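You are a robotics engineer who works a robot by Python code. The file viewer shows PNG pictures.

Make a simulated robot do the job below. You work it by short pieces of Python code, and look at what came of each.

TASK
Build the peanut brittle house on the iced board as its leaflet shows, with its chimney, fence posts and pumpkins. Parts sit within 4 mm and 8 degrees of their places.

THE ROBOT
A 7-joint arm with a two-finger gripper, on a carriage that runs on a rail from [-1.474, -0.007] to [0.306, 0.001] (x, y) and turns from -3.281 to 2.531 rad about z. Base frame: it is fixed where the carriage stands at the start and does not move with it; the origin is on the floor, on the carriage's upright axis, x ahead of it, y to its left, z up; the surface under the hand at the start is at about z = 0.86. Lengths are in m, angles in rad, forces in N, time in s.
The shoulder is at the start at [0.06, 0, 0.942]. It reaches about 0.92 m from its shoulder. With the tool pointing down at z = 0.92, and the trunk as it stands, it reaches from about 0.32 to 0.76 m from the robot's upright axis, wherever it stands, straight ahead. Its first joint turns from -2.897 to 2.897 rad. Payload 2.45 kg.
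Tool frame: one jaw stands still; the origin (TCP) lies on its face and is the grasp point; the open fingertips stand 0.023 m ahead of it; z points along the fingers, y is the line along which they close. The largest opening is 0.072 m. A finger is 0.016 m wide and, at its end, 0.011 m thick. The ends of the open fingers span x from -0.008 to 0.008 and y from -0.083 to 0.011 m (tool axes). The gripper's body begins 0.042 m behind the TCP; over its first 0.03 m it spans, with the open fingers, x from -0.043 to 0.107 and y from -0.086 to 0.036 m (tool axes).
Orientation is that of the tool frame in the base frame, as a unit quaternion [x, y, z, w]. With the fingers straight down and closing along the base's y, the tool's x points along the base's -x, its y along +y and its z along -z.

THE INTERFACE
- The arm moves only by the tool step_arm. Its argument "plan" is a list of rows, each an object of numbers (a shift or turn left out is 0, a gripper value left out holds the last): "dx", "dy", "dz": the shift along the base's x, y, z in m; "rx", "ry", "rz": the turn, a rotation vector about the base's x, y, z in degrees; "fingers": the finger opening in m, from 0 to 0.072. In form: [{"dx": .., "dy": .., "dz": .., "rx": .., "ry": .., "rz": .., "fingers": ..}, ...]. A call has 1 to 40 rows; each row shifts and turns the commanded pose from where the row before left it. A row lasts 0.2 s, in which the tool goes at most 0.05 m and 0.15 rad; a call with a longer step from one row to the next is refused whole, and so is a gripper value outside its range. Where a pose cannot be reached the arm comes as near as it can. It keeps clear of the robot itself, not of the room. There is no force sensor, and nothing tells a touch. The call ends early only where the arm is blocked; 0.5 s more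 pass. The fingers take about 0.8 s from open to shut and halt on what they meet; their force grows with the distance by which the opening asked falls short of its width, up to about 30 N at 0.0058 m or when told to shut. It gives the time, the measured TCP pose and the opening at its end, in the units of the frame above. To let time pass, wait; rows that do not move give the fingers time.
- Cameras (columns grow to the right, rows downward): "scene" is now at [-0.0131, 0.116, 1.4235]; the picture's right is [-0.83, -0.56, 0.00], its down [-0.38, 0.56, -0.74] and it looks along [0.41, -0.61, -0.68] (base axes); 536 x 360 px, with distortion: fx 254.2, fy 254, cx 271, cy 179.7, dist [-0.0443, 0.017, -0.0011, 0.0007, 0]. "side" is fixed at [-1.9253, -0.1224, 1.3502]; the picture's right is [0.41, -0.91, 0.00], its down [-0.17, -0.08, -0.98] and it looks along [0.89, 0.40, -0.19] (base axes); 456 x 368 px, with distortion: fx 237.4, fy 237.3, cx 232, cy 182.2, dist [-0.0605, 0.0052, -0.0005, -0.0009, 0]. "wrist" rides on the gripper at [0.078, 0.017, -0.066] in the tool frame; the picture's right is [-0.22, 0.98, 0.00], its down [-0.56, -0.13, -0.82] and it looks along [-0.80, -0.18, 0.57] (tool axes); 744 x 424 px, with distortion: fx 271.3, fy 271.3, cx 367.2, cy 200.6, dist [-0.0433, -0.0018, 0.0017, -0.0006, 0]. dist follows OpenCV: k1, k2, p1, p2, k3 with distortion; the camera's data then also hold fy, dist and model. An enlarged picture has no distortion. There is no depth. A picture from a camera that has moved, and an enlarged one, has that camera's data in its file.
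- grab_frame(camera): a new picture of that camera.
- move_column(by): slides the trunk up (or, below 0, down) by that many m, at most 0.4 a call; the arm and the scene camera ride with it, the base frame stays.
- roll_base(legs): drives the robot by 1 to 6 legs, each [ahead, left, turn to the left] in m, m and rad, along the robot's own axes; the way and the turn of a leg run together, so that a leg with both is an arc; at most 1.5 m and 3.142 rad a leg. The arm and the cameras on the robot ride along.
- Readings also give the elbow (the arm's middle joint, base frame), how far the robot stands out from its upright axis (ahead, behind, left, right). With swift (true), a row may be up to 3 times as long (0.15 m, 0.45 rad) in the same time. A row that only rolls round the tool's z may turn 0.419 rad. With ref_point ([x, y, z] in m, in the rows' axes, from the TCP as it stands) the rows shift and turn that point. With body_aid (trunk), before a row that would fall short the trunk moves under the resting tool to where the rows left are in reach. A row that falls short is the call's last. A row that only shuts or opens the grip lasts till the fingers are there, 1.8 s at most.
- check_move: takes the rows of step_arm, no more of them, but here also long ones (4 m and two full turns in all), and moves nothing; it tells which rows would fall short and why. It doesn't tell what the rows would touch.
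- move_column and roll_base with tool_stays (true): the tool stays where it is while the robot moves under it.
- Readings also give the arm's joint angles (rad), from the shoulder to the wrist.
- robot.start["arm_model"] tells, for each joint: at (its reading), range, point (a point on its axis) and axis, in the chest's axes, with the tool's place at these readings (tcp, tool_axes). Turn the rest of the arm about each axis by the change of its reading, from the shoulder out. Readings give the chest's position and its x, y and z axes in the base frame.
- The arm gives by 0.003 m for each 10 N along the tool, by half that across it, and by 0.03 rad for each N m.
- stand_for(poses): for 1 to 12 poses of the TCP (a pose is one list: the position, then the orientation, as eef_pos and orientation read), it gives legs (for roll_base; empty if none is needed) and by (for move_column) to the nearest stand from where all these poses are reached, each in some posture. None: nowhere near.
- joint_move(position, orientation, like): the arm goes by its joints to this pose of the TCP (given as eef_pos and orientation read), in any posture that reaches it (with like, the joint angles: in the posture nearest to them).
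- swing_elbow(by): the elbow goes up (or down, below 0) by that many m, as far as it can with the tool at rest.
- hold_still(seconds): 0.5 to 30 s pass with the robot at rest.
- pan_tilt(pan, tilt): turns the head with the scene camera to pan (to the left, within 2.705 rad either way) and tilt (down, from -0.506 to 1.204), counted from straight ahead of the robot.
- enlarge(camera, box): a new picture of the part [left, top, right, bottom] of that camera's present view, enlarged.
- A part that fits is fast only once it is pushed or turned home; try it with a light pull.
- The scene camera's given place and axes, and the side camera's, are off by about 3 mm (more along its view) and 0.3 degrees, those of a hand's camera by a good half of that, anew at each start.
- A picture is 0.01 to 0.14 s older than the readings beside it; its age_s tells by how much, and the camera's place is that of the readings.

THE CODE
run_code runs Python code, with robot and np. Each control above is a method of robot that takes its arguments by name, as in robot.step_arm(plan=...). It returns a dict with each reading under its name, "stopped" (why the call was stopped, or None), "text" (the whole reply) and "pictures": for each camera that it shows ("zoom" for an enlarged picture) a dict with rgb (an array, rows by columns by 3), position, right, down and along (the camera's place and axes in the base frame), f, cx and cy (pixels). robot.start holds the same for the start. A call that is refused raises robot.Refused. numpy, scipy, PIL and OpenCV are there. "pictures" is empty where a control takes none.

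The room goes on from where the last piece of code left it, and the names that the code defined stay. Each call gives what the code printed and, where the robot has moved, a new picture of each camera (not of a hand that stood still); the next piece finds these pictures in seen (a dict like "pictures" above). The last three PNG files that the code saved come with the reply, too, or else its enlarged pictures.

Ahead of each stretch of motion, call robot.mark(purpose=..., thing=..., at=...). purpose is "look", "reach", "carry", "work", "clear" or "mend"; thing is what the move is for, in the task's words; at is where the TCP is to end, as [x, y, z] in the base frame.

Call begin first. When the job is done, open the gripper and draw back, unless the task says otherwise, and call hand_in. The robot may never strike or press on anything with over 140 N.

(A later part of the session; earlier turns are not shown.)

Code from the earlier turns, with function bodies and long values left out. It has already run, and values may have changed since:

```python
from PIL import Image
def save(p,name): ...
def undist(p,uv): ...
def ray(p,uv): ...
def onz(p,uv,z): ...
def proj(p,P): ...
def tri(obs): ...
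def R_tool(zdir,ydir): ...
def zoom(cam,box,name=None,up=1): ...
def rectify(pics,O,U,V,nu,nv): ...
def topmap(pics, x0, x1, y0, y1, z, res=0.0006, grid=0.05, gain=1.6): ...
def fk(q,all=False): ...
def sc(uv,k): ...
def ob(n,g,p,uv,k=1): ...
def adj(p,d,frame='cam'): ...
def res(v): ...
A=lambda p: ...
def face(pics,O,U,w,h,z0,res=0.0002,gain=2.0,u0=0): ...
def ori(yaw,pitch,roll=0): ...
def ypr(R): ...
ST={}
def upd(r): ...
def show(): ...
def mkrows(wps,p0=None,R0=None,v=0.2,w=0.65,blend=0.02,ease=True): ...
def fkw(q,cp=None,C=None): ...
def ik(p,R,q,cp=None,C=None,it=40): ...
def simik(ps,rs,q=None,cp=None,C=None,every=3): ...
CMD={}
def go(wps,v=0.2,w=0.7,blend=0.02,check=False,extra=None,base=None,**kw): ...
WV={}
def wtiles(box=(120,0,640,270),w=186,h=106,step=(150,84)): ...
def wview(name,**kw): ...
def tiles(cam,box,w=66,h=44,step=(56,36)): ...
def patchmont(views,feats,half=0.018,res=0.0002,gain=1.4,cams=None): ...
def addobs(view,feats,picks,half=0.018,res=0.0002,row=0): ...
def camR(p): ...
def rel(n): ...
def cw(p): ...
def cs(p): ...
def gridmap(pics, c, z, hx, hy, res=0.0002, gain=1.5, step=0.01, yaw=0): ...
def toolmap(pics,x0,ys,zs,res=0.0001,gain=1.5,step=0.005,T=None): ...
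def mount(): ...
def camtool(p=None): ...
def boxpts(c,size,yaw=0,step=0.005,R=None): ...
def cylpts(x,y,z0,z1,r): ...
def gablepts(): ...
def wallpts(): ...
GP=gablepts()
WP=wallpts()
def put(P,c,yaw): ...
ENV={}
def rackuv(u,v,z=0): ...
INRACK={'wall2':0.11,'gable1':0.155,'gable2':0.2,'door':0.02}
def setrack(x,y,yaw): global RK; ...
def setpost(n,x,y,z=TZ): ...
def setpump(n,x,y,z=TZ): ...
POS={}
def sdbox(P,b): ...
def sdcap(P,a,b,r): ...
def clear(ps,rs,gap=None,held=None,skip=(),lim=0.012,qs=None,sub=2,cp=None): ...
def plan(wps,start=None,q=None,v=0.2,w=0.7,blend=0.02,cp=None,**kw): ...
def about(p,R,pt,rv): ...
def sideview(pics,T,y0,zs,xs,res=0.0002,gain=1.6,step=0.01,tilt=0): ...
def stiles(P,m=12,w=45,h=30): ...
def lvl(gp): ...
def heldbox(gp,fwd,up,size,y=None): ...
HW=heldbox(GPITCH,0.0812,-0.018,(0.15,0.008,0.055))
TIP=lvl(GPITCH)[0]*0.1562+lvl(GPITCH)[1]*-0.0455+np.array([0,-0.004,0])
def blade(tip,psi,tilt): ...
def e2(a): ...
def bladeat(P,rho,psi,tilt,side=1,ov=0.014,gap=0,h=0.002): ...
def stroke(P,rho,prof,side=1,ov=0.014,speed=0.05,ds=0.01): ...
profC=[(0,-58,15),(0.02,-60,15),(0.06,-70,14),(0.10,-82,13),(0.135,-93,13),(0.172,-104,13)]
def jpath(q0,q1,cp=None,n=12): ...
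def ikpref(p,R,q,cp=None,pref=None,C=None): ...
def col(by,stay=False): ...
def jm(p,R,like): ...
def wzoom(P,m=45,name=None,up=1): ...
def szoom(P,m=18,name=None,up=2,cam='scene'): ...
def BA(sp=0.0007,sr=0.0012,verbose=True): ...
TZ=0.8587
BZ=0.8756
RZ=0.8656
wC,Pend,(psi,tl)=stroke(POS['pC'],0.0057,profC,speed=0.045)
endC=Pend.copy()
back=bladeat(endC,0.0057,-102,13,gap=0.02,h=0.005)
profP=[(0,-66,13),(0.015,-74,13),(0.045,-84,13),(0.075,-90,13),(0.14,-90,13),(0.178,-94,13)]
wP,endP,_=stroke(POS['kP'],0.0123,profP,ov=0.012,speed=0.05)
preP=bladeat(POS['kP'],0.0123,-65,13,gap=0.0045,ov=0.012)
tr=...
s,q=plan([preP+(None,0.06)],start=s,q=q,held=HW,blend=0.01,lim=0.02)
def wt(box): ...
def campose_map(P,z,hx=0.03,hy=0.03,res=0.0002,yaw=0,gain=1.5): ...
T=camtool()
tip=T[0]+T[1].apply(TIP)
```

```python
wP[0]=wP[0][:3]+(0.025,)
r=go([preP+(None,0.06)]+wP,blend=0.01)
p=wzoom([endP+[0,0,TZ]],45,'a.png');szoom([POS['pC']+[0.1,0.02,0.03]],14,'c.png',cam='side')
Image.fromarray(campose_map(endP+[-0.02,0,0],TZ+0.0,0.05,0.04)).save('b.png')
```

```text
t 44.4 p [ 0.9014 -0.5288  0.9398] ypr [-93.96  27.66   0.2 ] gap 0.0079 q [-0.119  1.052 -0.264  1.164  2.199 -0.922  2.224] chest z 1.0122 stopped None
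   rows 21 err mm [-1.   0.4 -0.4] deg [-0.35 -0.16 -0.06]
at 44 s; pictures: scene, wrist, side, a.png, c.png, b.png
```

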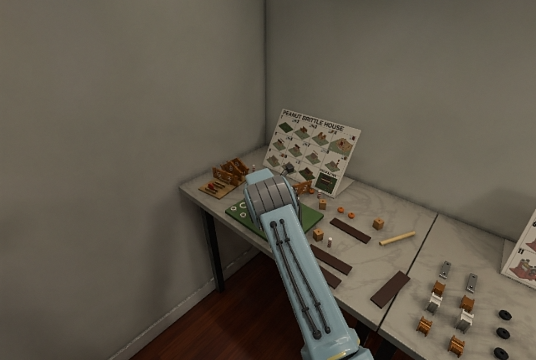

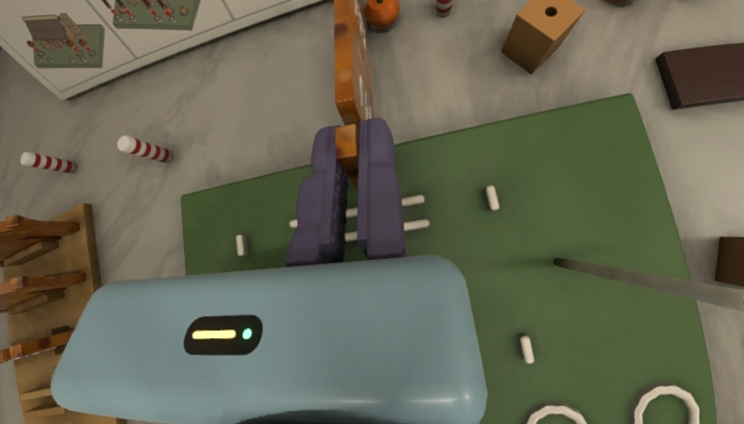

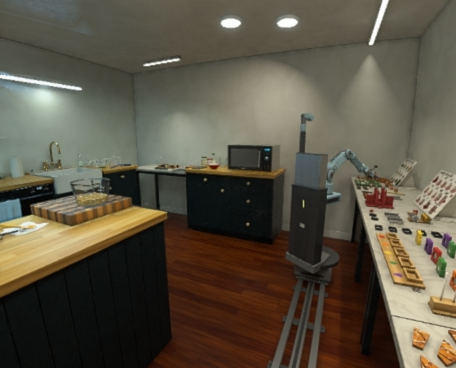

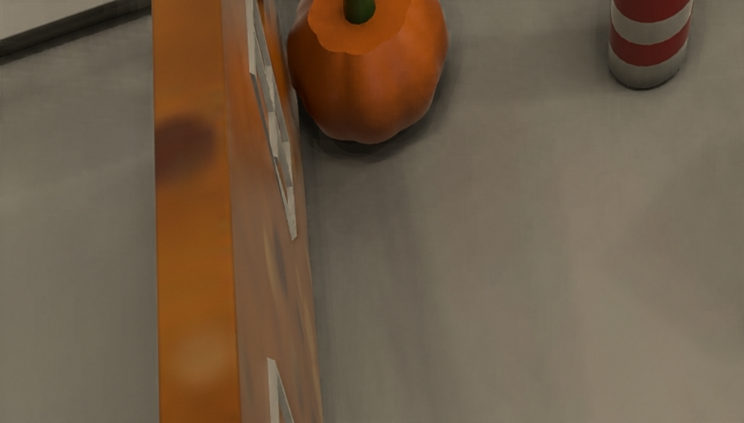

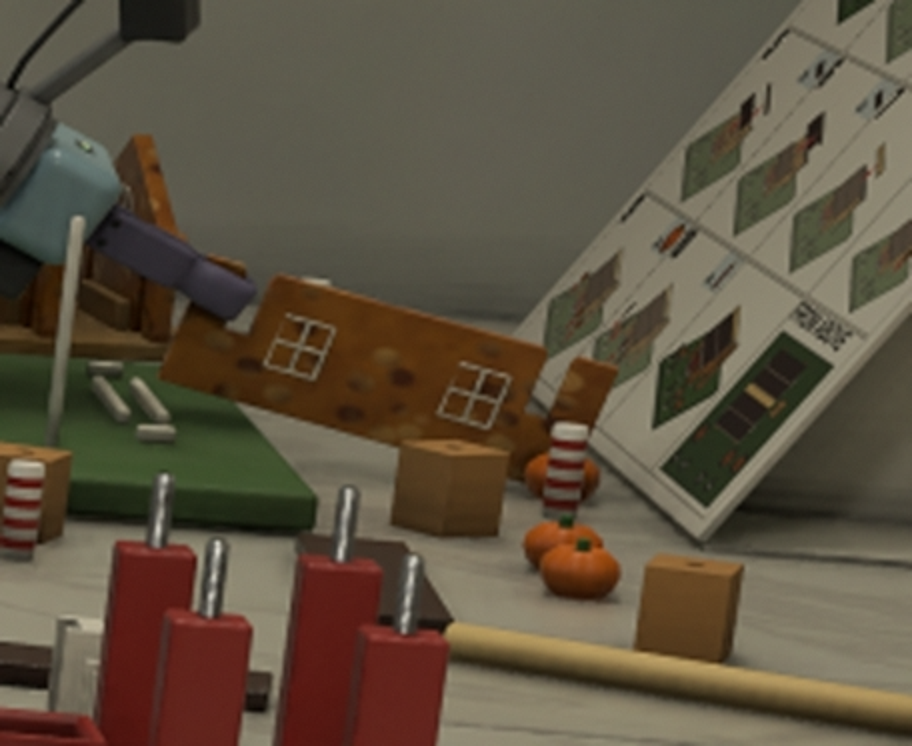

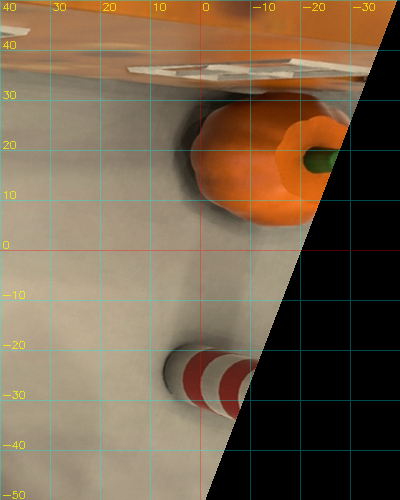

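```python
setpump('kP',0.880,-0.661,TZ);setpost('pC',0.8365,-0.656,TZ)
profB=[(0,-58,17),(0.04,-60,16),(0.09,-68,14),(0.13,-78,13),(0.168,-86,13)]
wB,endB,_=stroke(POS['pB'],0.0057,profB,speed=0.05);print(endB)
preB=bladeat(POS['pB'],0.0057,-58,17,gap=0.008)
back=bladeat(endP,0.0123,-93,13,gap=0.02,h=0.005,ov=0.012)
tr=[back+(None,0.06),blade([1.00,-0.645,TZ+0.04],-78,15)+(None,),blade([1.06,-0.625,TZ+0.056],-64,17)+(None,),(preB[0]+[0,0,0.054],preB[1],None),(preB[0]+[0,0,0.025],preB[1],None,0.1),preB+(None,0.06)]
wB[0]=wB[0][:3]+(0.025,)
s,q=plan(tr,held=HW,blend=0.01,lim=0.02)
s,q=plan(wB,start=s,q=q,held=HW,blend=0.01,skip=('pB',),lim=0.02)
```

```text
[ 0.922  -0.6624  0.    ]
11 rows
   clearances mm: {'held/kP': (np.float64(1.2), 0), 'held/table': (np.float64(2.0), 0), 'held/pB': (np.float64(8.0), 8), 'held/board': (np.float64(10.4), 0), 'held/icing': (np.float64(11.4), 0), 'held/leaflet': (np.float64(17.2), 1)} | ik err 0.0 min q4 1.0 q6 -0.94 q end [-0.04  1.07 -0.05  1.02  1.96 -0.47  1.72]
15 rows
   clearances mm: {'held/table': (np.float64(2.0), 7), 'held/board': (np.float64(4.5), 4), 'held/icing': (np.float64(11.7), 12), 'held/leaflet': (np.float64(12.7), 15)} | ik err 0.0 min q4 1.02 q6 -0.76 q end [-0.12  1.05 -0.29  1.18  2.1  -0.76  2.16]
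at 44 s; pictures: none, as the robot has not moved
```

```python
robot.mark(purpose='work',thing='second fence post beyond reach, pushed nearer with the held wall',at=[float(x) for x in wB[-1][0]])
r=go(tr+wB,blend=0.01)
p=wzoom([endB+[0,0,TZ]],45,'a.png');szoom([POS['pC']+[0.1,0.02,0.03]],14,'c.png',cam='side')
Image.fromarray(campose_map(endB+[-0.02,0,0],TZ+0.0,0.05,0.04)).save('b.png')
```

```text
t 49.5 p [ 0.9195 -0.5334  0.9401] ypr [-85.87  27.61   0.25] gap 0.0079 q [-0.122  1.052 -0.29   1.176  2.089 -0.757  2.168] chest z 1.0123 stopped None
   rows 24 err mm [ 0.7  0.9 -0.1] deg [-0.38 -0.25  0.02]
at 49 s; pictures: scene, wrist, side, a.png, c.png, b.png
```

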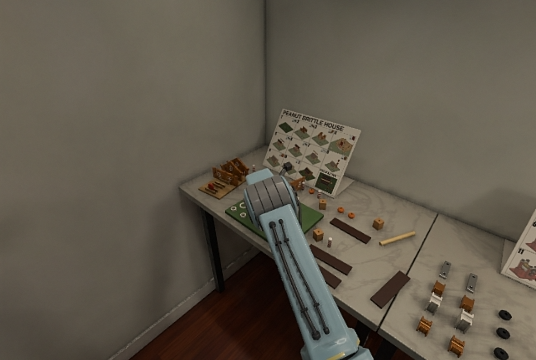

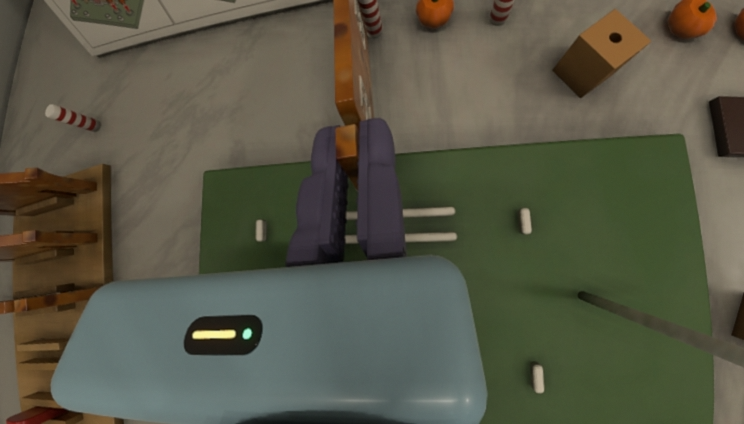

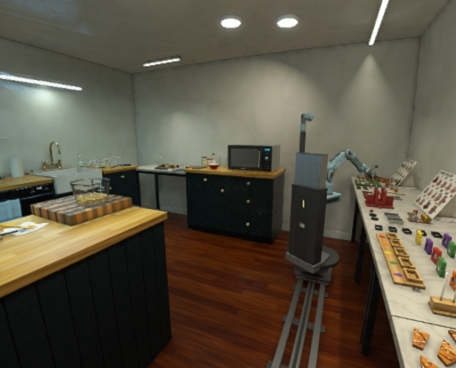

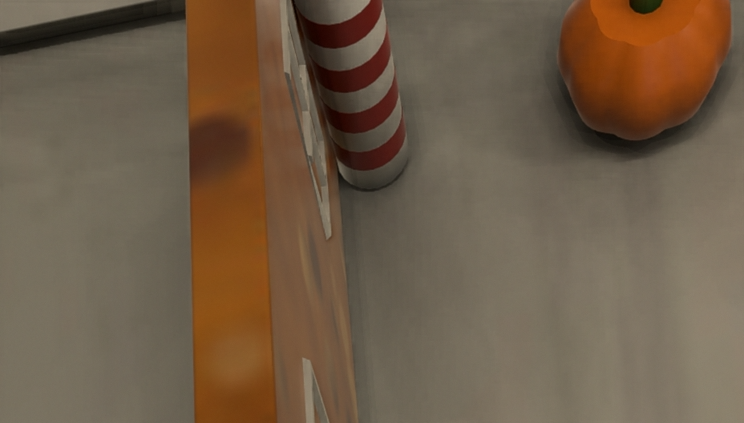

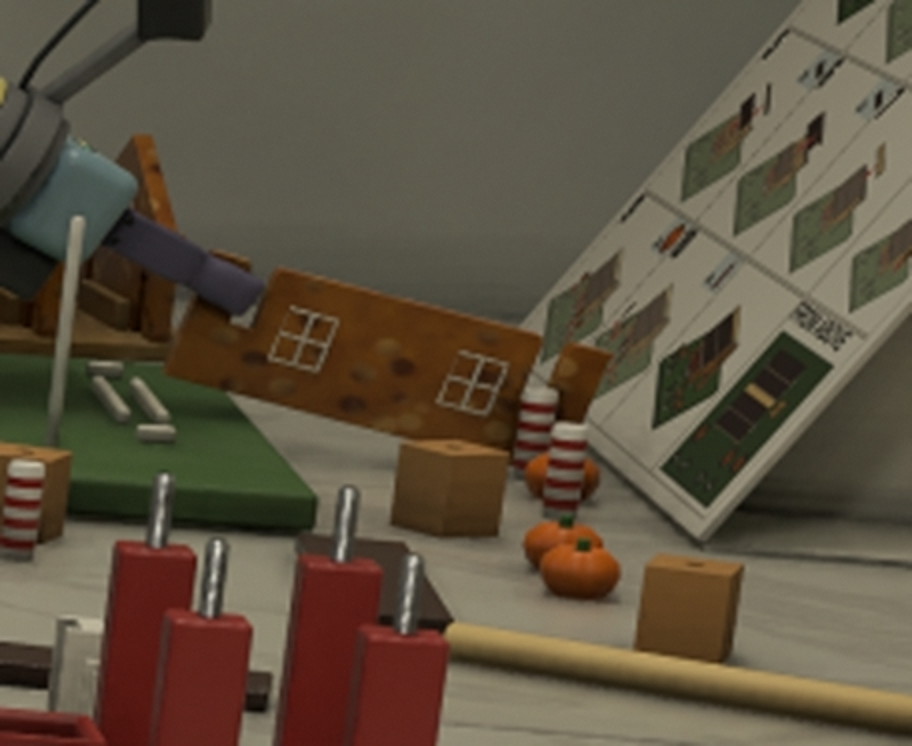

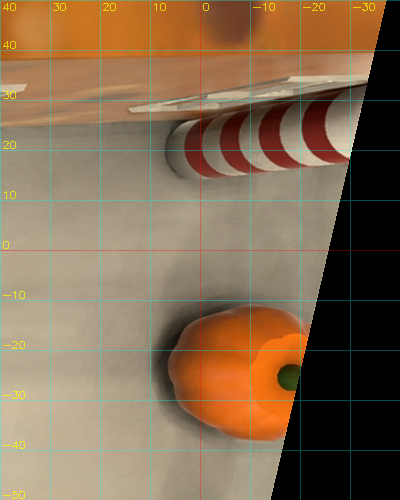

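```python
setpost('pB',0.922,-0.661,TZ)
ims=[gridmap([cw(p) for p in WV[n]['tiles']],rackuv(0.03,0.11),RZ,0.06,0.13,res=0.0002,yaw=RK[2]) for n in ('H2','H3')]
Image.fromarray(np.vstack(ims)).save('a.png')
def shoulder(cp=None,C=None):
    cp=ST['cp'] if cp is None else cp;C=ST['C'] if C is None else C;return cp+C@[0.06,0,0]
def reach(p,R,cp=None): return np.linalg.norm(p-R.apply([0,0,0.1816])-shoulder(cp))
def maxpsi(P,tilt,side,ov,lim=0.729,gap=0):
    r0=np.degrees(np.arctan2(P[1]+0.03,P[0]-0.354));best=None
    for d in np.arange(0,70,0.25):
        psi=r0-side*d
        if reach(*bladeat(P,0.0057,psi,tilt,side,ov,gap))<=lim: best=psi
        elif best is not None: break
    return best
for tilt in (2,4):
    P=POS['pA'].copy();print('tilt',tilt)
    for k in range(16):
        psi=maxpsi(P,tilt,1,0.009);print('  ',k*10,P[:2],psi,np.hypot(P[0]-.3025,P[1]).round(3));P=P+0.01*e2(psi-90)
```

```text
tilt 2
   0 [ 1.194  -0.6213] -51.1428090397583 1.087
   10 [ 1.1862 -0.6276] -52.680389756878306 1.084
   20 [ 1.1783 -0.6336] -54.466705348282304 1.081
   30 [ 1.1701 -0.6394] -56.00093069030272 1.078
   40 [ 1.1618 -0.645 ] -57.78370170555851 1.074
   50 [ 1.1534 -0.6504] -59.31409397040094 1.071
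   60 [ 1.1448 -0.6555] -61.09283720670138 1.067
   70 [ 1.136  -0.6603] -62.86890665298738 1.063
   80 [ 1.1271 -0.6649] -64.6421355724609 1.059
   90 [ 1.1181 -0.6692] -66.16235486226792 1.055
   100 [ 1.1089 -0.6732] -67.93049229570707 1.05
   110 [ 1.0997 -0.677 ] -69.6953084390498 1.046
   120 [ 1.0903 -0.6804] -71.45662667700088 1.041
   130 [ 1.0808 -0.6836] -73.21426742874306 1.036
   140 [ 1.0712 -0.6865] -74.9680479801761 1.031
   150 [ 1.0616 -0.6891] -76.71778231098551 1.025
tilt 4
   0 [ 1.194  -0.6213] -49.6428090397583 1.087
   10 [ 1.1864 -0.6278] -51.434107016489854 1.084
   20 [ 1.1786 -0.634 ] -52.97362747444918 1.081
   30 [ 1.1706 -0.64  ] -54.76190419130591 1.079
   40 [ 1.1624 -0.6458] -56.54812091995571 1.075
   50 [ 1.1541 -0.6513] -58.08211852258034 1.072
   60 [ 1.1456 -0.6566] -59.86457661238522 1.069
   70 [ 1.1369 -0.6616] -61.644524003786906 1.065
   80 [ 1.1281 -0.6664] -63.421796037276515 1.061
   90 [ 1.1192 -0.6708] -64.94622582413484 1.057
   100 [ 1.1101 -0.6751] -66.71869132059211 1.053
   110 [ 1.1009 -0.679 ] -68.48800735943655 1.048
   120 [ 1.0916 -0.6827] -70.25399994769447 1.043
   130 [ 1.0822 -0.6861] -72.01649227697348 1.039
   140 [ 1.0727 -0.6892] -73.7753045596287 1.034
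   150 [ 1.0631 -0.692 ] -75.5302538600045 1.028
at 49 s; pictures: a.png
```

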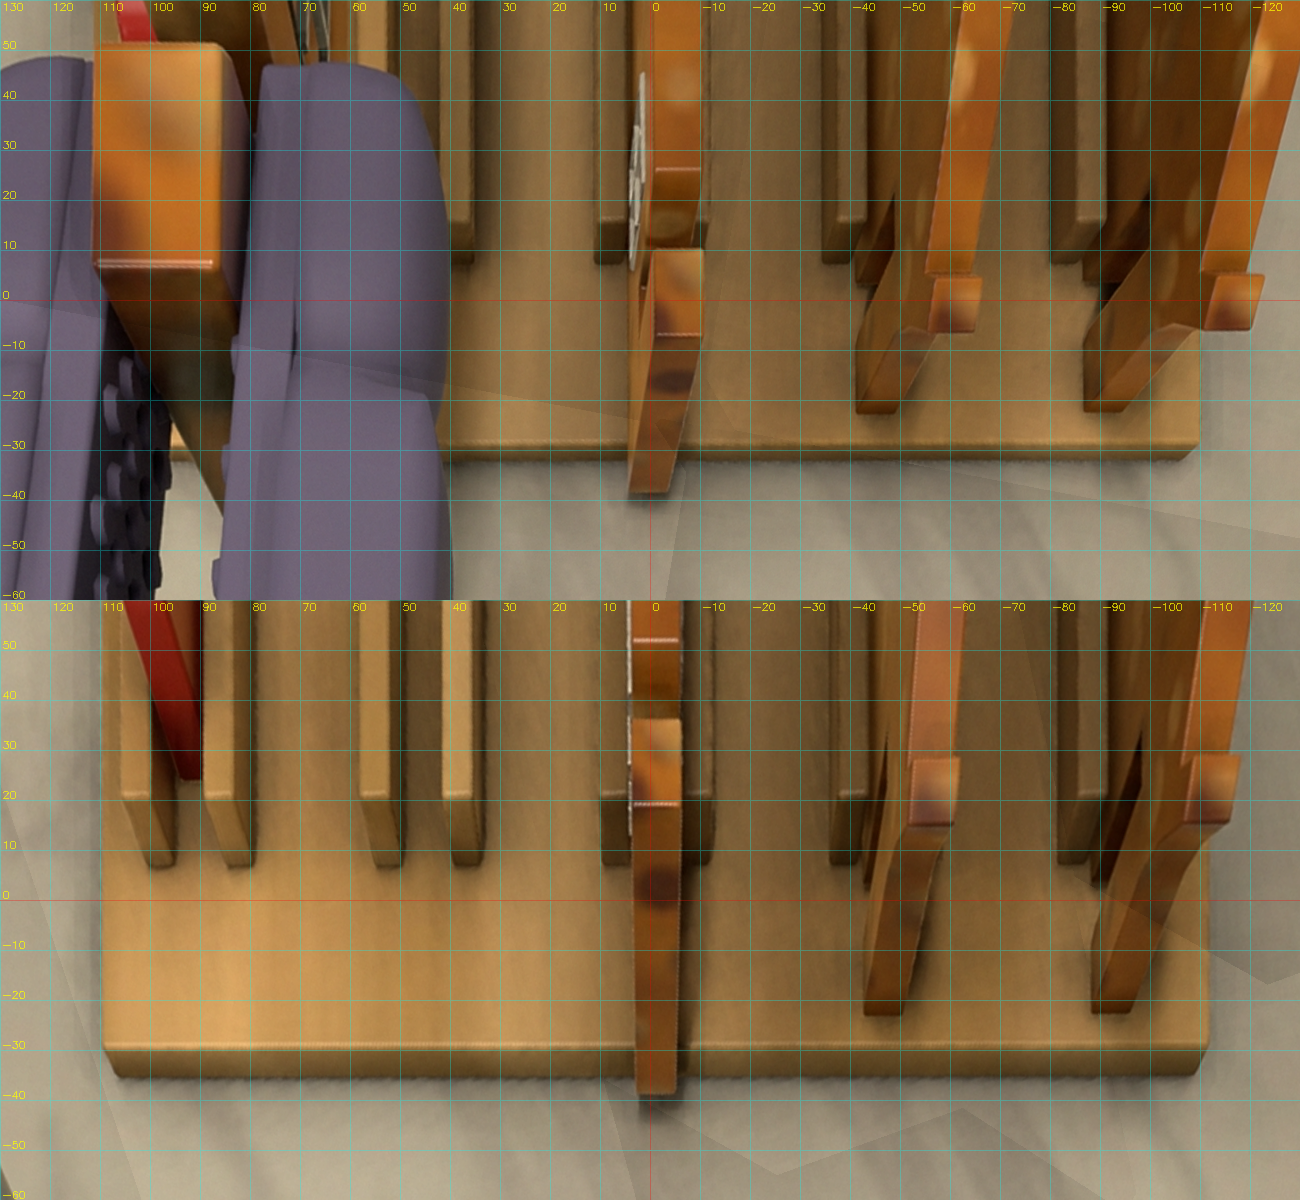

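```python
def setrack(x,y,yaw):
    global RK;RK=(x,y,yaw)
    ENV['rack']=np.vstack([boxpts(rackuv(.065,.11,RZ-0.0035),(0.13,0.22,0.007),yaw,0.006)]+[boxpts(rackuv(.065,v+s,RZ+0.006),(0.06,0.005,0.012),yaw) for v in (.02,.065,.11,.155,.2) for s in (-.0073,.0073)])
    for n,v in INRACK.items():
        P={'w':WP,'g':GP,'d':boxpts([0,0,0.018],(0.026,0.007,0.036))}[n[0]];ENV[n]=put(P,rackuv(.065,v,RZ),yaw)
c=rackuv(0.001,0.0004);setrack(c[0],c[1],8.0);print(RK)
profA=[(0,-46,4),(0.008,-50,4),(0.02,-52.5,4),(0.07,-61,4)]
wA,endA,_=stroke(POS['pA'],0.0057,profA,ov=0.009,speed=0.035,ds=0.008);print(endA,[round(reach(*w[:2]),4) for w in wA])
preA=bladeat(POS['pA'],0.0057,-44,4,gap=0.004,ov=0.009)
back=bladeat(endB,0.0057,-85,13,gap=0.02,h=0.005)
tr=[back+(None,0.06),blade([1.04,-0.65,TZ+0.035],-70,10)+(None,),blade([1.14,-0.635,TZ+0.058],-53,6)+(None,),(preA[0]+[0,0,0.054],preA[1],None,0.12),(preA[0]+[0,0,0.044],preA[1],None,0.06)]
s,q=plan(tr,held=HW,blend=0.01,lim=0.025)
s,q=plan([preA+(None,0.05)]+wA,start=s,q=q,held=HW,blend=0.01,skip=('pA',),lim=0.025)
go(tr+[preA+(None,0.05)]+wA,blend=0.01,check=True)
```

```text
(np.float64(1.1390454872816531), np.float64(-0.36275875923925816), 8.0)
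[ 1.1369 -0.6616  0.    ] [np.float64(0.7219), np.float64(0.7266), np.float64(0.7273), np.float64(0.7276), np.float64(0.7275), np.float64(0.7274), np.float64(0.7273), np.float64(0.7271), np.float64(0.727), np.float64(0.7268)]
11 rows
   clearances mm: {'held/pB': (np.float64(-0.1), 0), 'held/gable2': (np.float64(1.4), 11), 'held/table': (np.float64(2.0), 0), 'held/pA': (np.float64(9.5), 11), 'held/board': (np.float64(11.4), 0), 'held/icing': (np.float64(12.6), 0), 'held/leaflet': (np.float64(12.7), 0)} | ik err 0.0 min q4 0.62 q6 -0.78 q end [-0.03  1.29 -0.1   0.62  1.76 -0.22  1.66]
14 rows
   clearances mm: {'held/rack': (np.float64(-0.9), 6), 'held/gable2': (np.float64(1.4), 0), 'held/table': (np.float64(2.0), 8), 'motor/board': (np.float64(14.4), 12), 'motor/icing': (np.float64(15.2), 14), 'body/wall2': (np.float64(22.1), 14), 'held/leaflet': (np.float64(22.3), 14)} | ik err 0.0 min q4 0.48 q6 -0.58 q end [-0.05  1.4  -0.09  0.49  1.92 -0.58  1.79]
0 [ 0.9188 -0.5343  0.9402] [-0.12  1.05 -0.28  1.18  2.1  -0.76  2.16] 0.0 elb [ 0.689 -0.19   1.182]
4 [ 0.981  -0.517   0.9628] [-0.14  1.06 -0.27  1.1   1.93 -0.59  2.08] 0.0 elb [ 0.693 -0.183  1.179]
8 [ 1.082  -0.5153  0.9731] [-0.07  1.22 -0.2   0.74  1.7  -0.22  1.82] 0.0 elb [ 0.702 -0.216  1.117]
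12 [ 1.0974 -0.5145  0.9363] [-0.06  1.33 -0.2   0.62  1.68 -0.18  1.82] 0.0 elb [ 0.709 -0.222  1.074]
16 [ 1.0993 -0.5135  0.917 ] [-0.05  1.39 -0.11  0.51  1.82 -0.35  1.72] 0.0 elb [ 0.712 -0.223  1.046]
20 [ 1.0793 -0.5288  0.917 ] [-0.05  1.4  -0.09  0.49  1.91 -0.54  1.76] 0.0 elb [ 0.712 -0.223  1.042]
22 [ 1.0723 -0.5332  0.917 ] [-0.05  1.4  -0.09  0.49  1.92 -0.58  1.79] 0.0 elb [ 0.712 -0.224  1.043]
22 every row is in reach
at 49 s; pictures: scene, wrist, side
```

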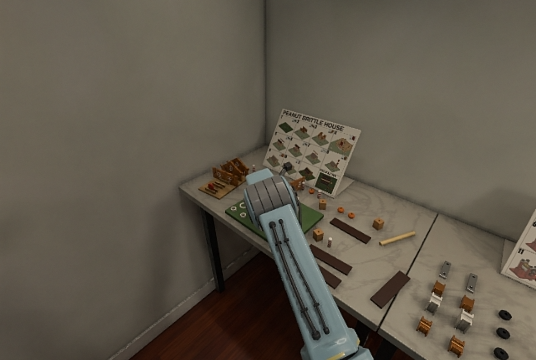

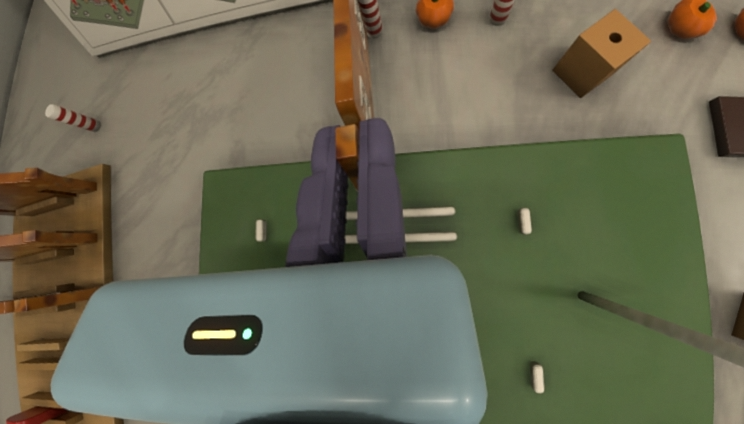

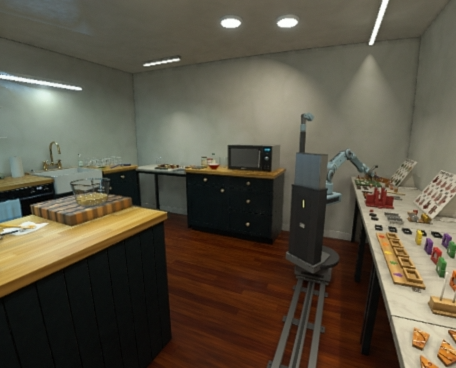

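```python
for p0,tl in ((-37,6),(-39,6)):
    profA=[(0,p0-1,tl),(0.006,p0-6,tl),(0.014,-50,5),(0.022,-52.5,4),(0.068,-60.7,4)]
    wA,endA,_=stroke(POS['pA'],0.0057,profA,ov=0.009,speed=0.03,ds=0.006);print(endA,max(reach(*w[:2]) for w in wA))
    preA=bladeat(POS['pA'],0.0057,p0,tl,gap=0.0035,ov=0.009)
    tr=[back+(None,0.06),blade([1.04,-0.65,TZ+0.035],-68,10)+(None,),blade([1.14,-0.64,TZ+0.058],-48,6)+(None,),(preA[0]+[0,0,0.054],preA[1],None,0.1),(preA[0]+[0,0,0.042],preA[1],None,0.06)]
    s,q=plan(tr,held=HW,blend=0.01,lim=0.025)
    s,q=plan([preA+(None,0.05)]+wA,start=s,q=q,held=HW,blend=0.01,skip=('pA',),lim=0.025)
    go(tr+[preA+(None,0.05)]+wA,blend=0.01,check=True)
```

```text
[ 1.1397 -0.6616  0.    ] 0.7284018333868516
12 rows
   clearances mm: {'held/pB': (np.float64(-0.1), 0), 'held/table': (np.float64(2.0), 0), 'held/pA': (np.float64(7.8), 12), 'held/gable2': (np.float64(9.1), 12), 'held/board': (np.float64(11.4), 0), 'held/icing': (np.float64(12.6), 0), 'held/leaflet': (np.float64(12.7), 0)} | ik err 0.0 min q4 0.65 q6 -0.78 q end [-0.03  1.27 -0.29  0.65  1.04  0.07  2.34]
17 rows
   clearances mm: {'held/table': (np.float64(2.0), 10), 'held/rack': (np.float64(3.0), 5), 'held/gable2': (np.float64(9.1), 0), 'motor/board': (np.float64(14.4), 13), 'motor/icing': (np.float64(16.6), 17), 'body/wall2': (np.float64(20.8), 17), 'held/leaflet': (np.float64(22.6), 17)} | ik err 1.2 min q4 0.5 q6 -0.05 q end [-0.18  1.78 -2.36  0.5   1.57  0.69  3.  ]
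0 [ 0.9188 -0.5343  0.9402] [-0.12  1.05 -0.28  1.18  2.1  -0.76  2.16] 0.0 elb [ 0.689 -0.19   1.182]
4 [ 0.9711 -0.5203  0.9603] [-0.14  1.05 -0.29  1.14  1.9  -0.57  2.1 ] 0.0 elb [ 0.691 -0.183  1.184]
8 [ 1.0523 -0.5301  0.9776] [-0.04  1.14 -0.22  0.9   1.07 -0.13  2.39] 0.0 elb [ 0.688 -0.222  1.148]
12 [ 1.0865 -0.5287  0.9524] [-0.01  1.28 -0.22  0.65  1.04  0.03  2.31] 0.0 elb [ 0.696 -0.237  1.093]
16 [ 1.087  -0.5285  0.9223] [-0.03  1.33 -0.25  0.64  1.11 -0.02  2.32] 0.0 elb [ 0.702 -0.234  1.073]
20 [ 1.095  -0.5202  0.9201] [-0.25  1.64 -1.66  0.53  1.52  0.4   3.  ] 0.0214 elb [ 0.732 -0.182  0.99 ]
24 [ 1.085  -0.5266  0.917 ] [-0.21  1.76 -2.21  0.5   1.56  0.6   3.  ] 0.1046 elb [ 0.726 -0.19   0.961]
27 [ 1.0743 -0.5336  0.917 ] [-0.18  1.78 -2.36  0.5   1.57  0.69  3.  ] 0.1246 elb [ 0.723 -0.195  0.955]
27 every row is in reach
[ 1.1394 -0.6614  0.    ] 0.7280787708125747
12 rows
   clearances mm: {'held/pB': (np.float64(-0.1), 0), 'held/table': (np.float64(2.0), 0), 'held/gable2': (np.float64(7.1), 12), 'held/pA': (np.float64(7.7), 12), 'held/board': (np.float64(11.4), 0), 'held/icing': (np.float64(12.6), 0), 'held/leaflet': (np.float64(12.7), 0)} | ik err 0.0 min q4 0.64 q6 -0.78 q end [-0.11  1.3  -0.55  0.64  1.19  0.13  2.41]
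16 rows
   clearances mm: {'held/rack': (np.float64(1.9), 5), 'held/table': (np.float64(2.0), 9), 'held/gable2': (np.float64(7.1), 0), 'motor/board': (np.float64(14.4), 16), 'motor/icing': (np.float64(16.5), 16), 'body/wall2': (np.float64(21.1), 16), 'held/leaflet': (np.float64(22.8), 16)} | ik err 1.2 min q4 0.5 q6 0.0 q end [-0.18  1.78 -2.36  0.5   1.57  0.69  3.  ]
0 [ 0.9188 -0.5343  0.9402] [-0.12  1.05 -0.28  1.18  2.1  -0.76  2.16] 0.0 elb [ 0.689 -0.19   1.182]
4 [ 0.9721 -0.5199  0.9608] [-0.14  1.05 -0.29  1.14  1.89 -0.56  2.1 ] 0.0 elb [ 0.691 -0.183  1.184]
8 [ 1.0542 -0.5288  0.9776] [-0.06  1.15 -0.27  0.89  1.13 -0.11  2.37] 0.0 elb [ 0.692 -0.216  1.146]
12 [ 1.0898 -0.525   0.9527] [-0.1   1.31 -0.49  0.64  1.2   0.09  2.37] 0.0 elb [ 0.71  -0.217  1.084]
16 [ 1.0903 -0.5249  0.9223] [-0.13  1.38 -0.59  0.62  1.28  0.07  2.42] 0.0 elb [ 0.717 -0.211  1.06 ]
20 [ 1.0958 -0.5187  0.919 ] [-0.24  1.69 -1.89  0.51  1.56  0.47  3.  ] 0.0526 elb [ 0.731 -0.184  0.977]
24 [ 1.0801 -0.5295  0.917 ] [-0.2   1.77 -2.27  0.5   1.56  0.64  3.  ] 0.1128 elb [ 0.725 -0.191  0.958]
26 [ 1.0741 -0.5334  0.917 ] [-0.18  1.78 -2.36  0.5   1.57  0.69  3.  ] 0.1235 elb [ 0.723 -0.194  0.954]
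26 every row is in reach
at 49 s; pictures: scene, wrist, side
```

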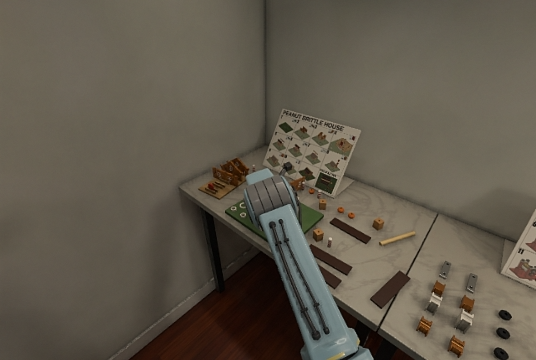

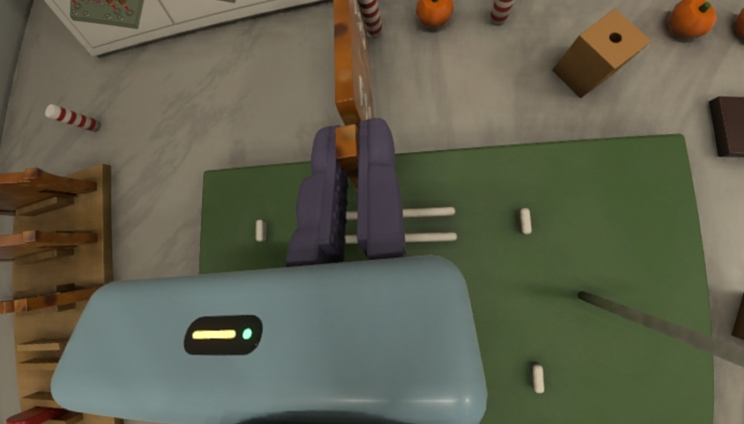

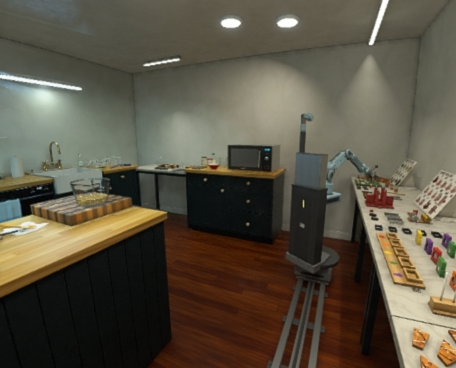

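```python
def stroke(P,rho,prof,side=1,ov=0.014,speed=0.05,ds=0.01):
    prof=np.array(prof,float);P=np.array([P[0],P[1],0.0]);wps=[];S=np.linspace(0,prof[-1,0],int(np.ceil(prof[-1,0]/ds))+1)
    f=lambda s,k,d=0.002:np.interp(s,prof[:,0],prof[:,k]) if k<prof.shape[1] else d
    for i,s in enumerate(S):
        if i: P=P+e2(f((s+S[i-1])/2,1)-90*side)*(s-S[i-1])
        wps.append(bladeat(P,rho,f(s,1),f(s,2),side,ov,h=f(s,3))+(None,speed))
    return wps,P,(f(s,1),f(s,2))
profA=[(0,-44.5,4,0.005),(0.006,-47.5,4,0.005),(0.014,-51,4,0.004),(0.022,-52.5,4,0.003),(0.068,-60.7,4,0.002)]
wA,endA,_=stroke(POS['pA'],0.0057,profA,ov=0.009,speed=0.03,ds=0.006);print(endA,max(reach(*w[:2]) for w in wA))
preA=bladeat(POS['pA'],0.0057,-43.5,4,gap=0.0025,ov=0.009,h=0.005)
hovA=bladeat(POS['pA'],0.0057,-44,4,gap=-0.004,ov=0.009,h=0.058)
tr=[back+(None,0.06),blade([1.04,-0.65,TZ+0.035],-70,10)+(None,),blade([1.14,-0.64,TZ+0.062],-54,6)+(None,),hovA+(None,0.1),(preA[0]+[0,0,0.044],preA[1],None,0.05)]
s,q=plan(tr,held=HW,blend=0.01,lim=0.02)
s,q=plan([preA+(None,0.05)]+wA,start=s,q=q,held=HW,blend=0.01,skip=('pA',),lim=0.02)
robot.mark(purpose='work',thing='farthest fence post, pushed nearer with the held wall',at=[float(x) for x in wA[-1][0]])
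r=go(tr,blend=0.01)
p=wzoom([POS['pA']+[-0.02,0.02,0]],55,'a.png');szoom([POS['pA']+[-0.03,0.03,0.03]],22,'c.png')
T=camtool();print('tip',T[0]+T[1].apply(TIP),'cmd',CMD['p']+CMD['R'].apply(TIP))
Image.fromarray(campose_map(POS['pA'],TZ,0.04,0.04)).save('b.png')
```

```text
[ 1.139  -0.6609  0.    ] 0.7274347562800223
11 rows
   clearances mm: {'held/pB': (np.float64(-0.1), 0), 'held/table': (np.float64(2.0), 0), 'held/gable2': (np.float64(3.4), 11), 'held/board': (np.float64(11.4), 0), 'held/pA': (np.float64(11.8), 11), 'held/icing': (np.float64(12.6), 0), 'held/leaflet': (np.float64(12.7), 0)} | ik err 0.0 min q4 0.63 q6 -0.78 q end [-0.03  1.28 -0.11  0.63  1.74 -0.2   1.67]
14 rows
   clearances mm: {'held/rack': (np.float64(2.0), 6), 'held/table': (np.float64(2.0), 14), 'held/gable2': (np.float64(3.4), 0), 'motor/board': (np.float64(14.4), 14), 'motor/icing': (np.float64(16.2), 14)} | ik err 0.0 min q4 0.48 q6 -0.58 q end [-0.05  1.41 -0.09  0.48  1.92 -0.58  1.77]
t 51.9 p [ 1.0963 -0.5157  0.9643] ypr [-43.73  19.26  -0.1 ] gap 0.0079 q [-0.017  1.279 -0.07   0.623  1.766 -0.216  1.62 ] chest z 1.0122 stopped None
   rows 11 err mm [0.9 0.8 0.3] deg [ 0.11  0.25 -0.19]
tip [ 1.21   -0.6182  0.9054] cmd [ 1.2089 -0.6186  0.9077]
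at 52 s; pictures: scene, wrist, side, a.png, c.png, b.png
```

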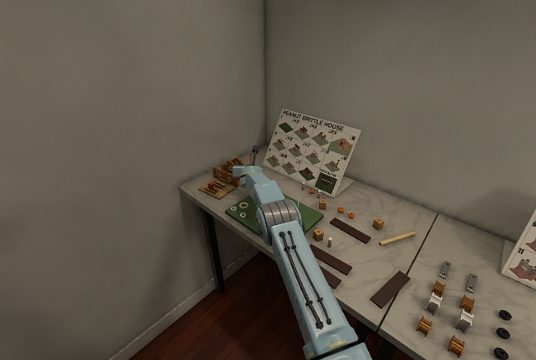

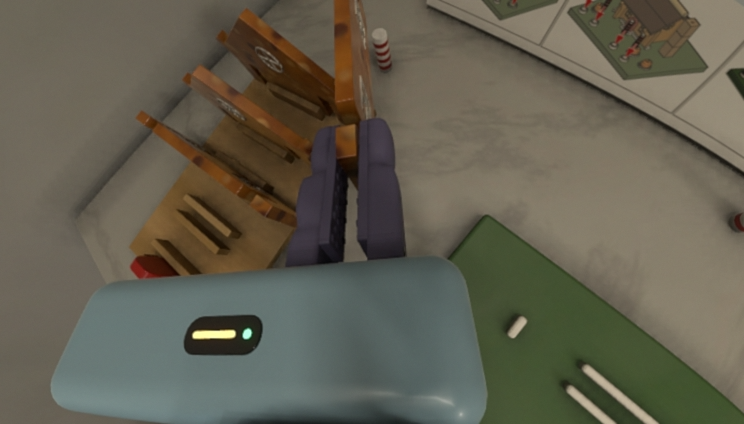

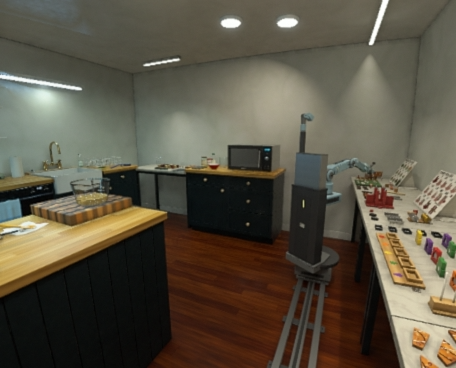

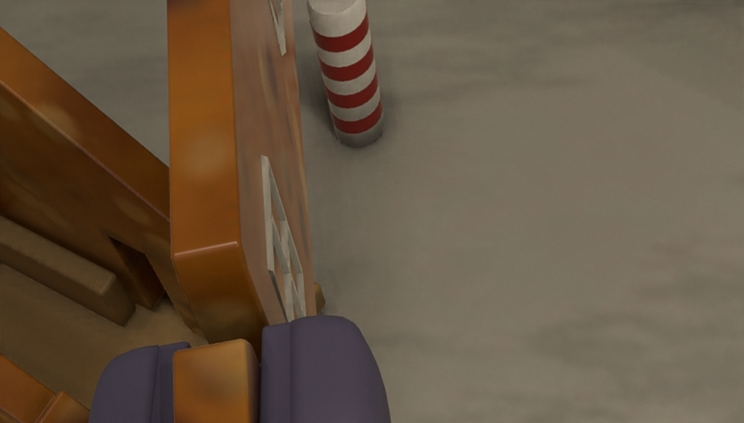

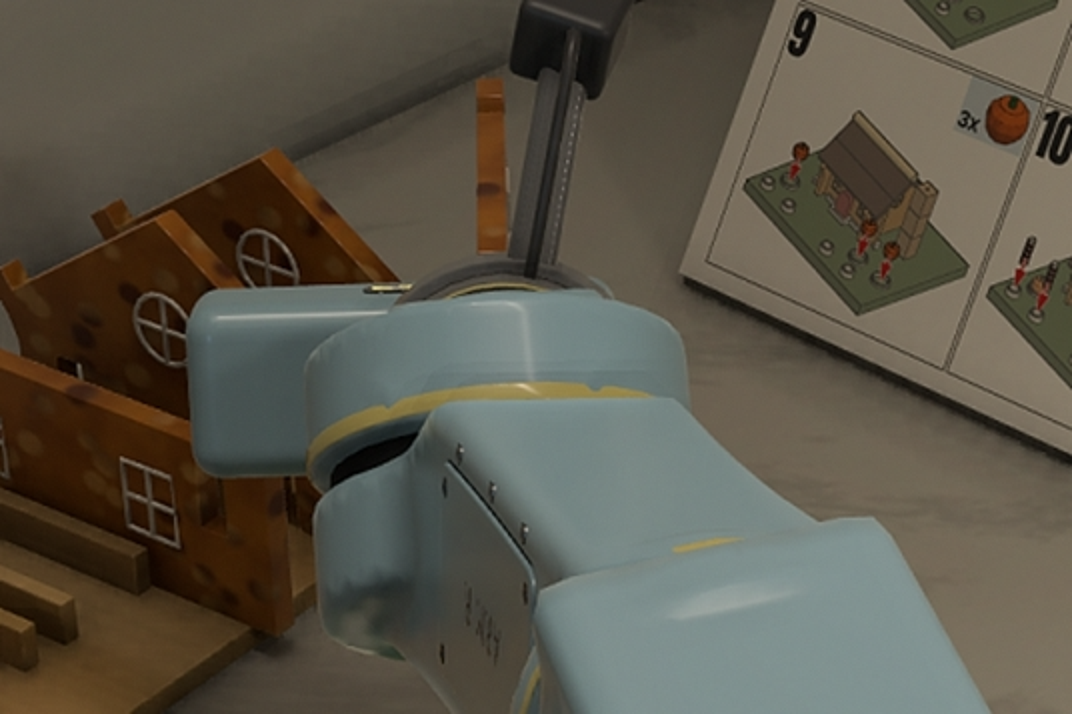

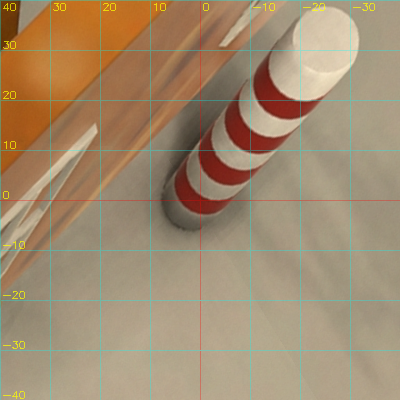

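```python
up=lambda wps,dz:[(w[0]+[0,0,dz],)+tuple(w[1:]) for w in wps]
r=go(up([preA+(None,0.05)]+wA,0.002),blend=0.008)
T=camtool();print('tip',T[0]+T[1].apply(TIP),'cmd',CMD['p']+CMD['R'].apply(TIP))
p=wzoom([endA+[0,0,TZ]],45,'a.png');szoom([endA+[0,0.02,TZ+0.03]],14,'c.png',cam='side')
Image.fromarray(campose_map(endA,TZ,0.04,0.04)).save('b.png')
```

```text
t 55.0 p [ 1.0717 -0.5319  0.9196] ypr [-60.68  18.94   0.14] gap 0.0079 q [-0.045  1.391 -0.084  0.511  1.895 -0.574  1.799] chest z 1.0123 stopped None
   rows 14 err mm [-1.9  1.   0.6] deg [ 0.01 -0.14 -0.02]
tip [ 1.1494 -0.6645  0.8628] cmd [ 1.1518 -0.664   0.8627]
at 55 s; pictures: scene, wrist, side, a.png, c.png, b.png
```

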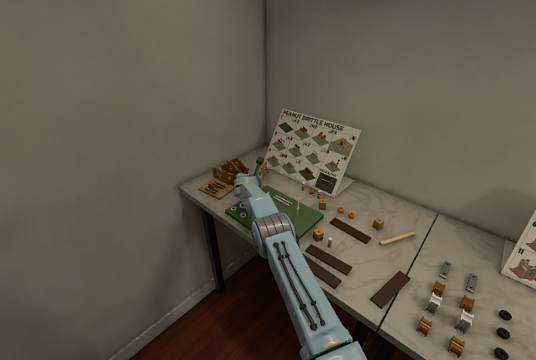

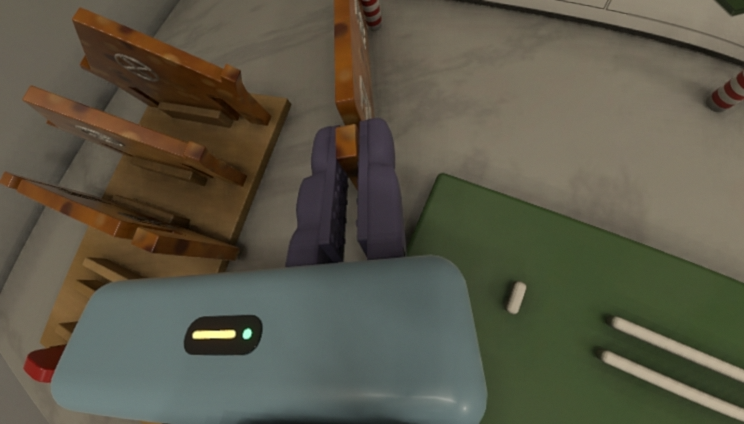

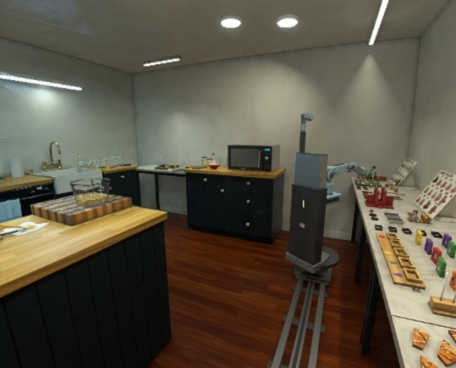

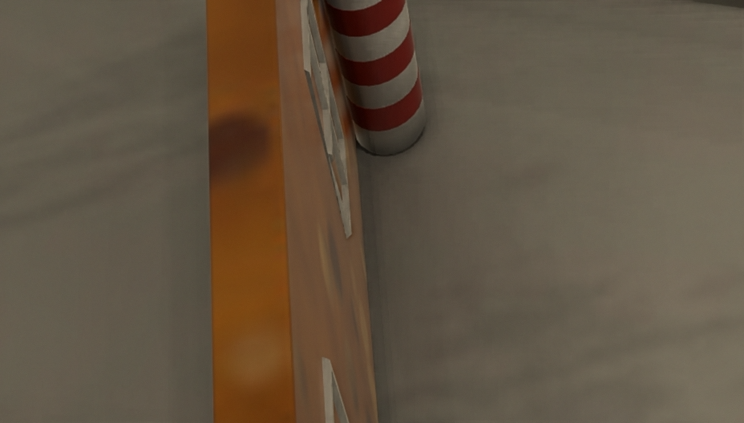

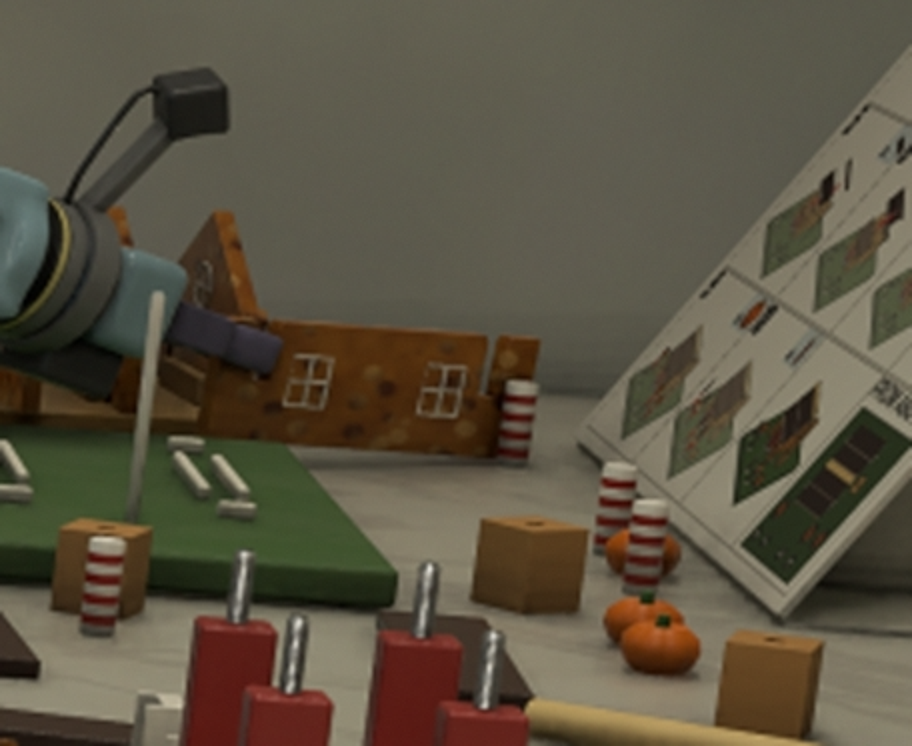

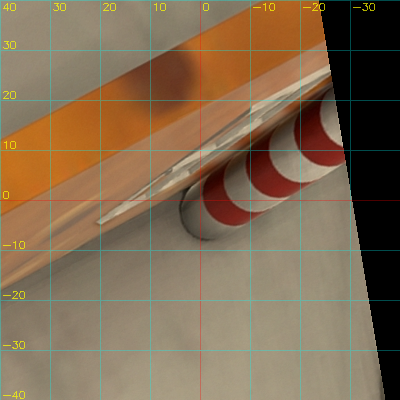

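```python
setpost('pA',1.137,-0.662,TZ)
for tilt in (6,8):
    P=POS['pA'].copy();print('tilt',tilt)
    for k in range(7):
        psi=maxpsi(P,tilt,-1,0.009,lim=0.728);print('  ',k*10,P[:2],round(psi,1),np.hypot(P[0]-.3025,P[1]).round(3));P=P+0.01*e2(psi+90)
profZ=[(0,-17,6,0.003),(0.058,-7.5,6,0.003)]
wZ,endZ,_=stroke(POS['pA'],0.0057,profZ,side=-1,ov=0.009,speed=0.035,ds=0.008);print(endZ,[round(reach(*w[:2]),4) for w in wZ])
preZ=bladeat(POS['pA'],0.0057,-17.5,6,side=-1,gap=0.004,ov=0.009,h=0.003)
b1=bladeat(POS['pA'],0.0057,-59,5,gap=0.007,ov=0.009,h=0.006)
b2=blade([1.135,-0.65,TZ+0.08],-57,6)
b3=blade([1.12,-0.665,TZ+0.085],-19,7)
s,q2=plan([b1+(None,0.04),b2+(None,0.12)],held=HW,blend=0.01,lim=0.02)
q3,e=ikpref(*b3,[0.2,1.2,-0.1,0.7,1.8,0.5,1.2],None,-0.1);print(q2,q3,e)
ps,rs,qs=jpath(q2,q3,n=5)
d2=b2[0]-ps[0]
trZ=[b1+(None,0.04),b2+(None,0.12)]+[(p,R,None) for p,R in zip(ps[1:],rs[1:])]+[(preZ[0]+[0,0,0.065],preZ[1],None,0.1),(preZ[0]+[0,0,0.044],preZ[1],None,0.08)]
s,q=plan(trZ,held=HW,blend=0.01,lim=0.03,w=0.5)
s,q=plan([preZ+(None,0.05)]+wZ,start=s,q=q,held=HW,blend=0.01,skip=('pA',),lim=0.03)
go(trZ+[preZ+(None,0.05)]+wZ,blend=0.01,check=True,w=0.5)
```

```text
tilt 6
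   0 [ 1.137 -0.662] -19.2 1.065
   10 [ 1.1403 -0.6526] -17.4 1.062
   20 [ 1.1433 -0.643 ] -15.8 1.058
   30 [ 1.146  -0.6334] -14.1 1.055
   40 [ 1.1484 -0.6237] -12.3 1.051
   50 [ 1.1505 -0.6139] -10.7 1.047
   60 [ 1.1524 -0.6041] -9.0 1.043
tilt 8
   0 [ 1.137 -0.662] -20.4 1.065
   10 [ 1.1405 -0.6526] -18.9 1.062
   20 [ 1.1437 -0.6432] -17.1 1.059
   30 [ 1.1467 -0.6336] -15.3 1.055
   40 [ 1.1493 -0.624 ] -13.8 1.052
   50 [ 1.1517 -0.6142] -12.0 1.048
   60 [ 1.1537 -0.6045] -10.2 1.044
[ 1.1493 -0.6054  0.    ] [np.float64(0.7338), np.float64(0.7336), np.float64(0.7334), np.float64(0.7332), np.float64(0.733), np.float64(0.7327), np.float64(0.7324), np.float64(0.7321), np.float64(0.7318)]
6 rows
   clearances mm: {'held/pA': (np.float64(2.0), 3), 'held/table': (np.float64(4.0), 0), 'motor/board': (np.float64(16.4), 0), 'motor/icing': (np.float64(17.2), 0)} | ik err 0.0 min q4 0.48 q6 -0.59 q end [-0.04  1.13 -0.1   0.82  1.83 -0.45  1.79]
[-0.0435  1.1331 -0.1042  0.8207  1.8327 -0.4524  1.7944] [ 0.2886  1.1631 -0.1003  0.7203  1.2744  0.6187  1.4507] 1.957656583982601e-06
16 rows
   clearances mm: {'held/pA': (np.float64(2.2), 0), 'held/table': (np.float64(4.0), 0), 'motor/board': (np.float64(16.4), 0), 'motor/icing': (np.float64(17.2), 0), 'body/wall2': (np.float64(22.4), 0), 'held/leaflet': (np.float64(23.3), 0), 'held/board': (np.float64(27.6), 1)} | ik err 0.3 min q4 0.21 q6 -0.59 q end [ 0.29  1.45 -0.29  0.21  1.15  0.73  1.76]
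12 rows
   clearances mm: {'held/table': (np.float64(3.0), 8), 'forearm/stick': (np.float64(3.7), 12), 'motor/pB': (np.float64(8.4), 6), 'held/leaflet': (np.float64(10.1), 5), 'motor/board': (np.float64(22.6), 11), 'body/pB': (np.float64(26.1), 6), 'motor/icing': (np.float64(28.1), 12)} | ik err 0.2 min q4 0.06 q6 0.7 q end [ 0.3   1.58 -0.28  0.06  1.14  0.89  1.64]
0 [ 1.0736 -0.5329  0.919 ] [-0.04  1.4  -0.07  0.48  1.91 -0.59  1.78] 0.0 elb [ 0.712 -0.225  1.042]
4 [ 1.0579 -0.5283  0.9746] [-0.05  1.2  -0.11  0.75  1.84 -0.47  1.81] 0.0 elb [ 0.699 -0.218  1.122]
8 [ 1.0361 -0.5747  1.0072] [ 0.07  1.14 -0.16  0.79  1.59  0.01  1.7 ] 0.0002 elb [ 0.667 -0.255  1.146]
12 [ 0.9826 -0.6194  1.0067] [ 0.27  1.17 -0.15  0.71  1.32  0.61  1.46] 0.0 elb [ 0.621 -0.314  1.135]
16 [ 0.9966 -0.6363  0.9588] [ 0.29  1.47 -0.28  0.21  1.16  0.73  1.74] 0.0001 elb [ 0.621 -0.339  1.018]
20 [ 0.9975 -0.634   0.9237] [ 0.3   1.52 -0.24  0.2   1.19  0.71  1.68] 0.0 elb [ 0.621 -0.338  0.998]
24 [ 1.0053 -0.6086  0.9233] [ 0.3   1.57 -0.27  0.08  1.15  0.85  1.66] 0.0 elb [ 0.618 -0.339  0.976]
26 [ 1.0071 -0.6005  0.9233] [ 0.3   1.58 -0.28  0.06  1.14  0.89  1.64] 0.0 elb [ 0.618 -0.339  0.972]
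26 every row is in reach
at 55 s; pictures: scene, wrist, side
```

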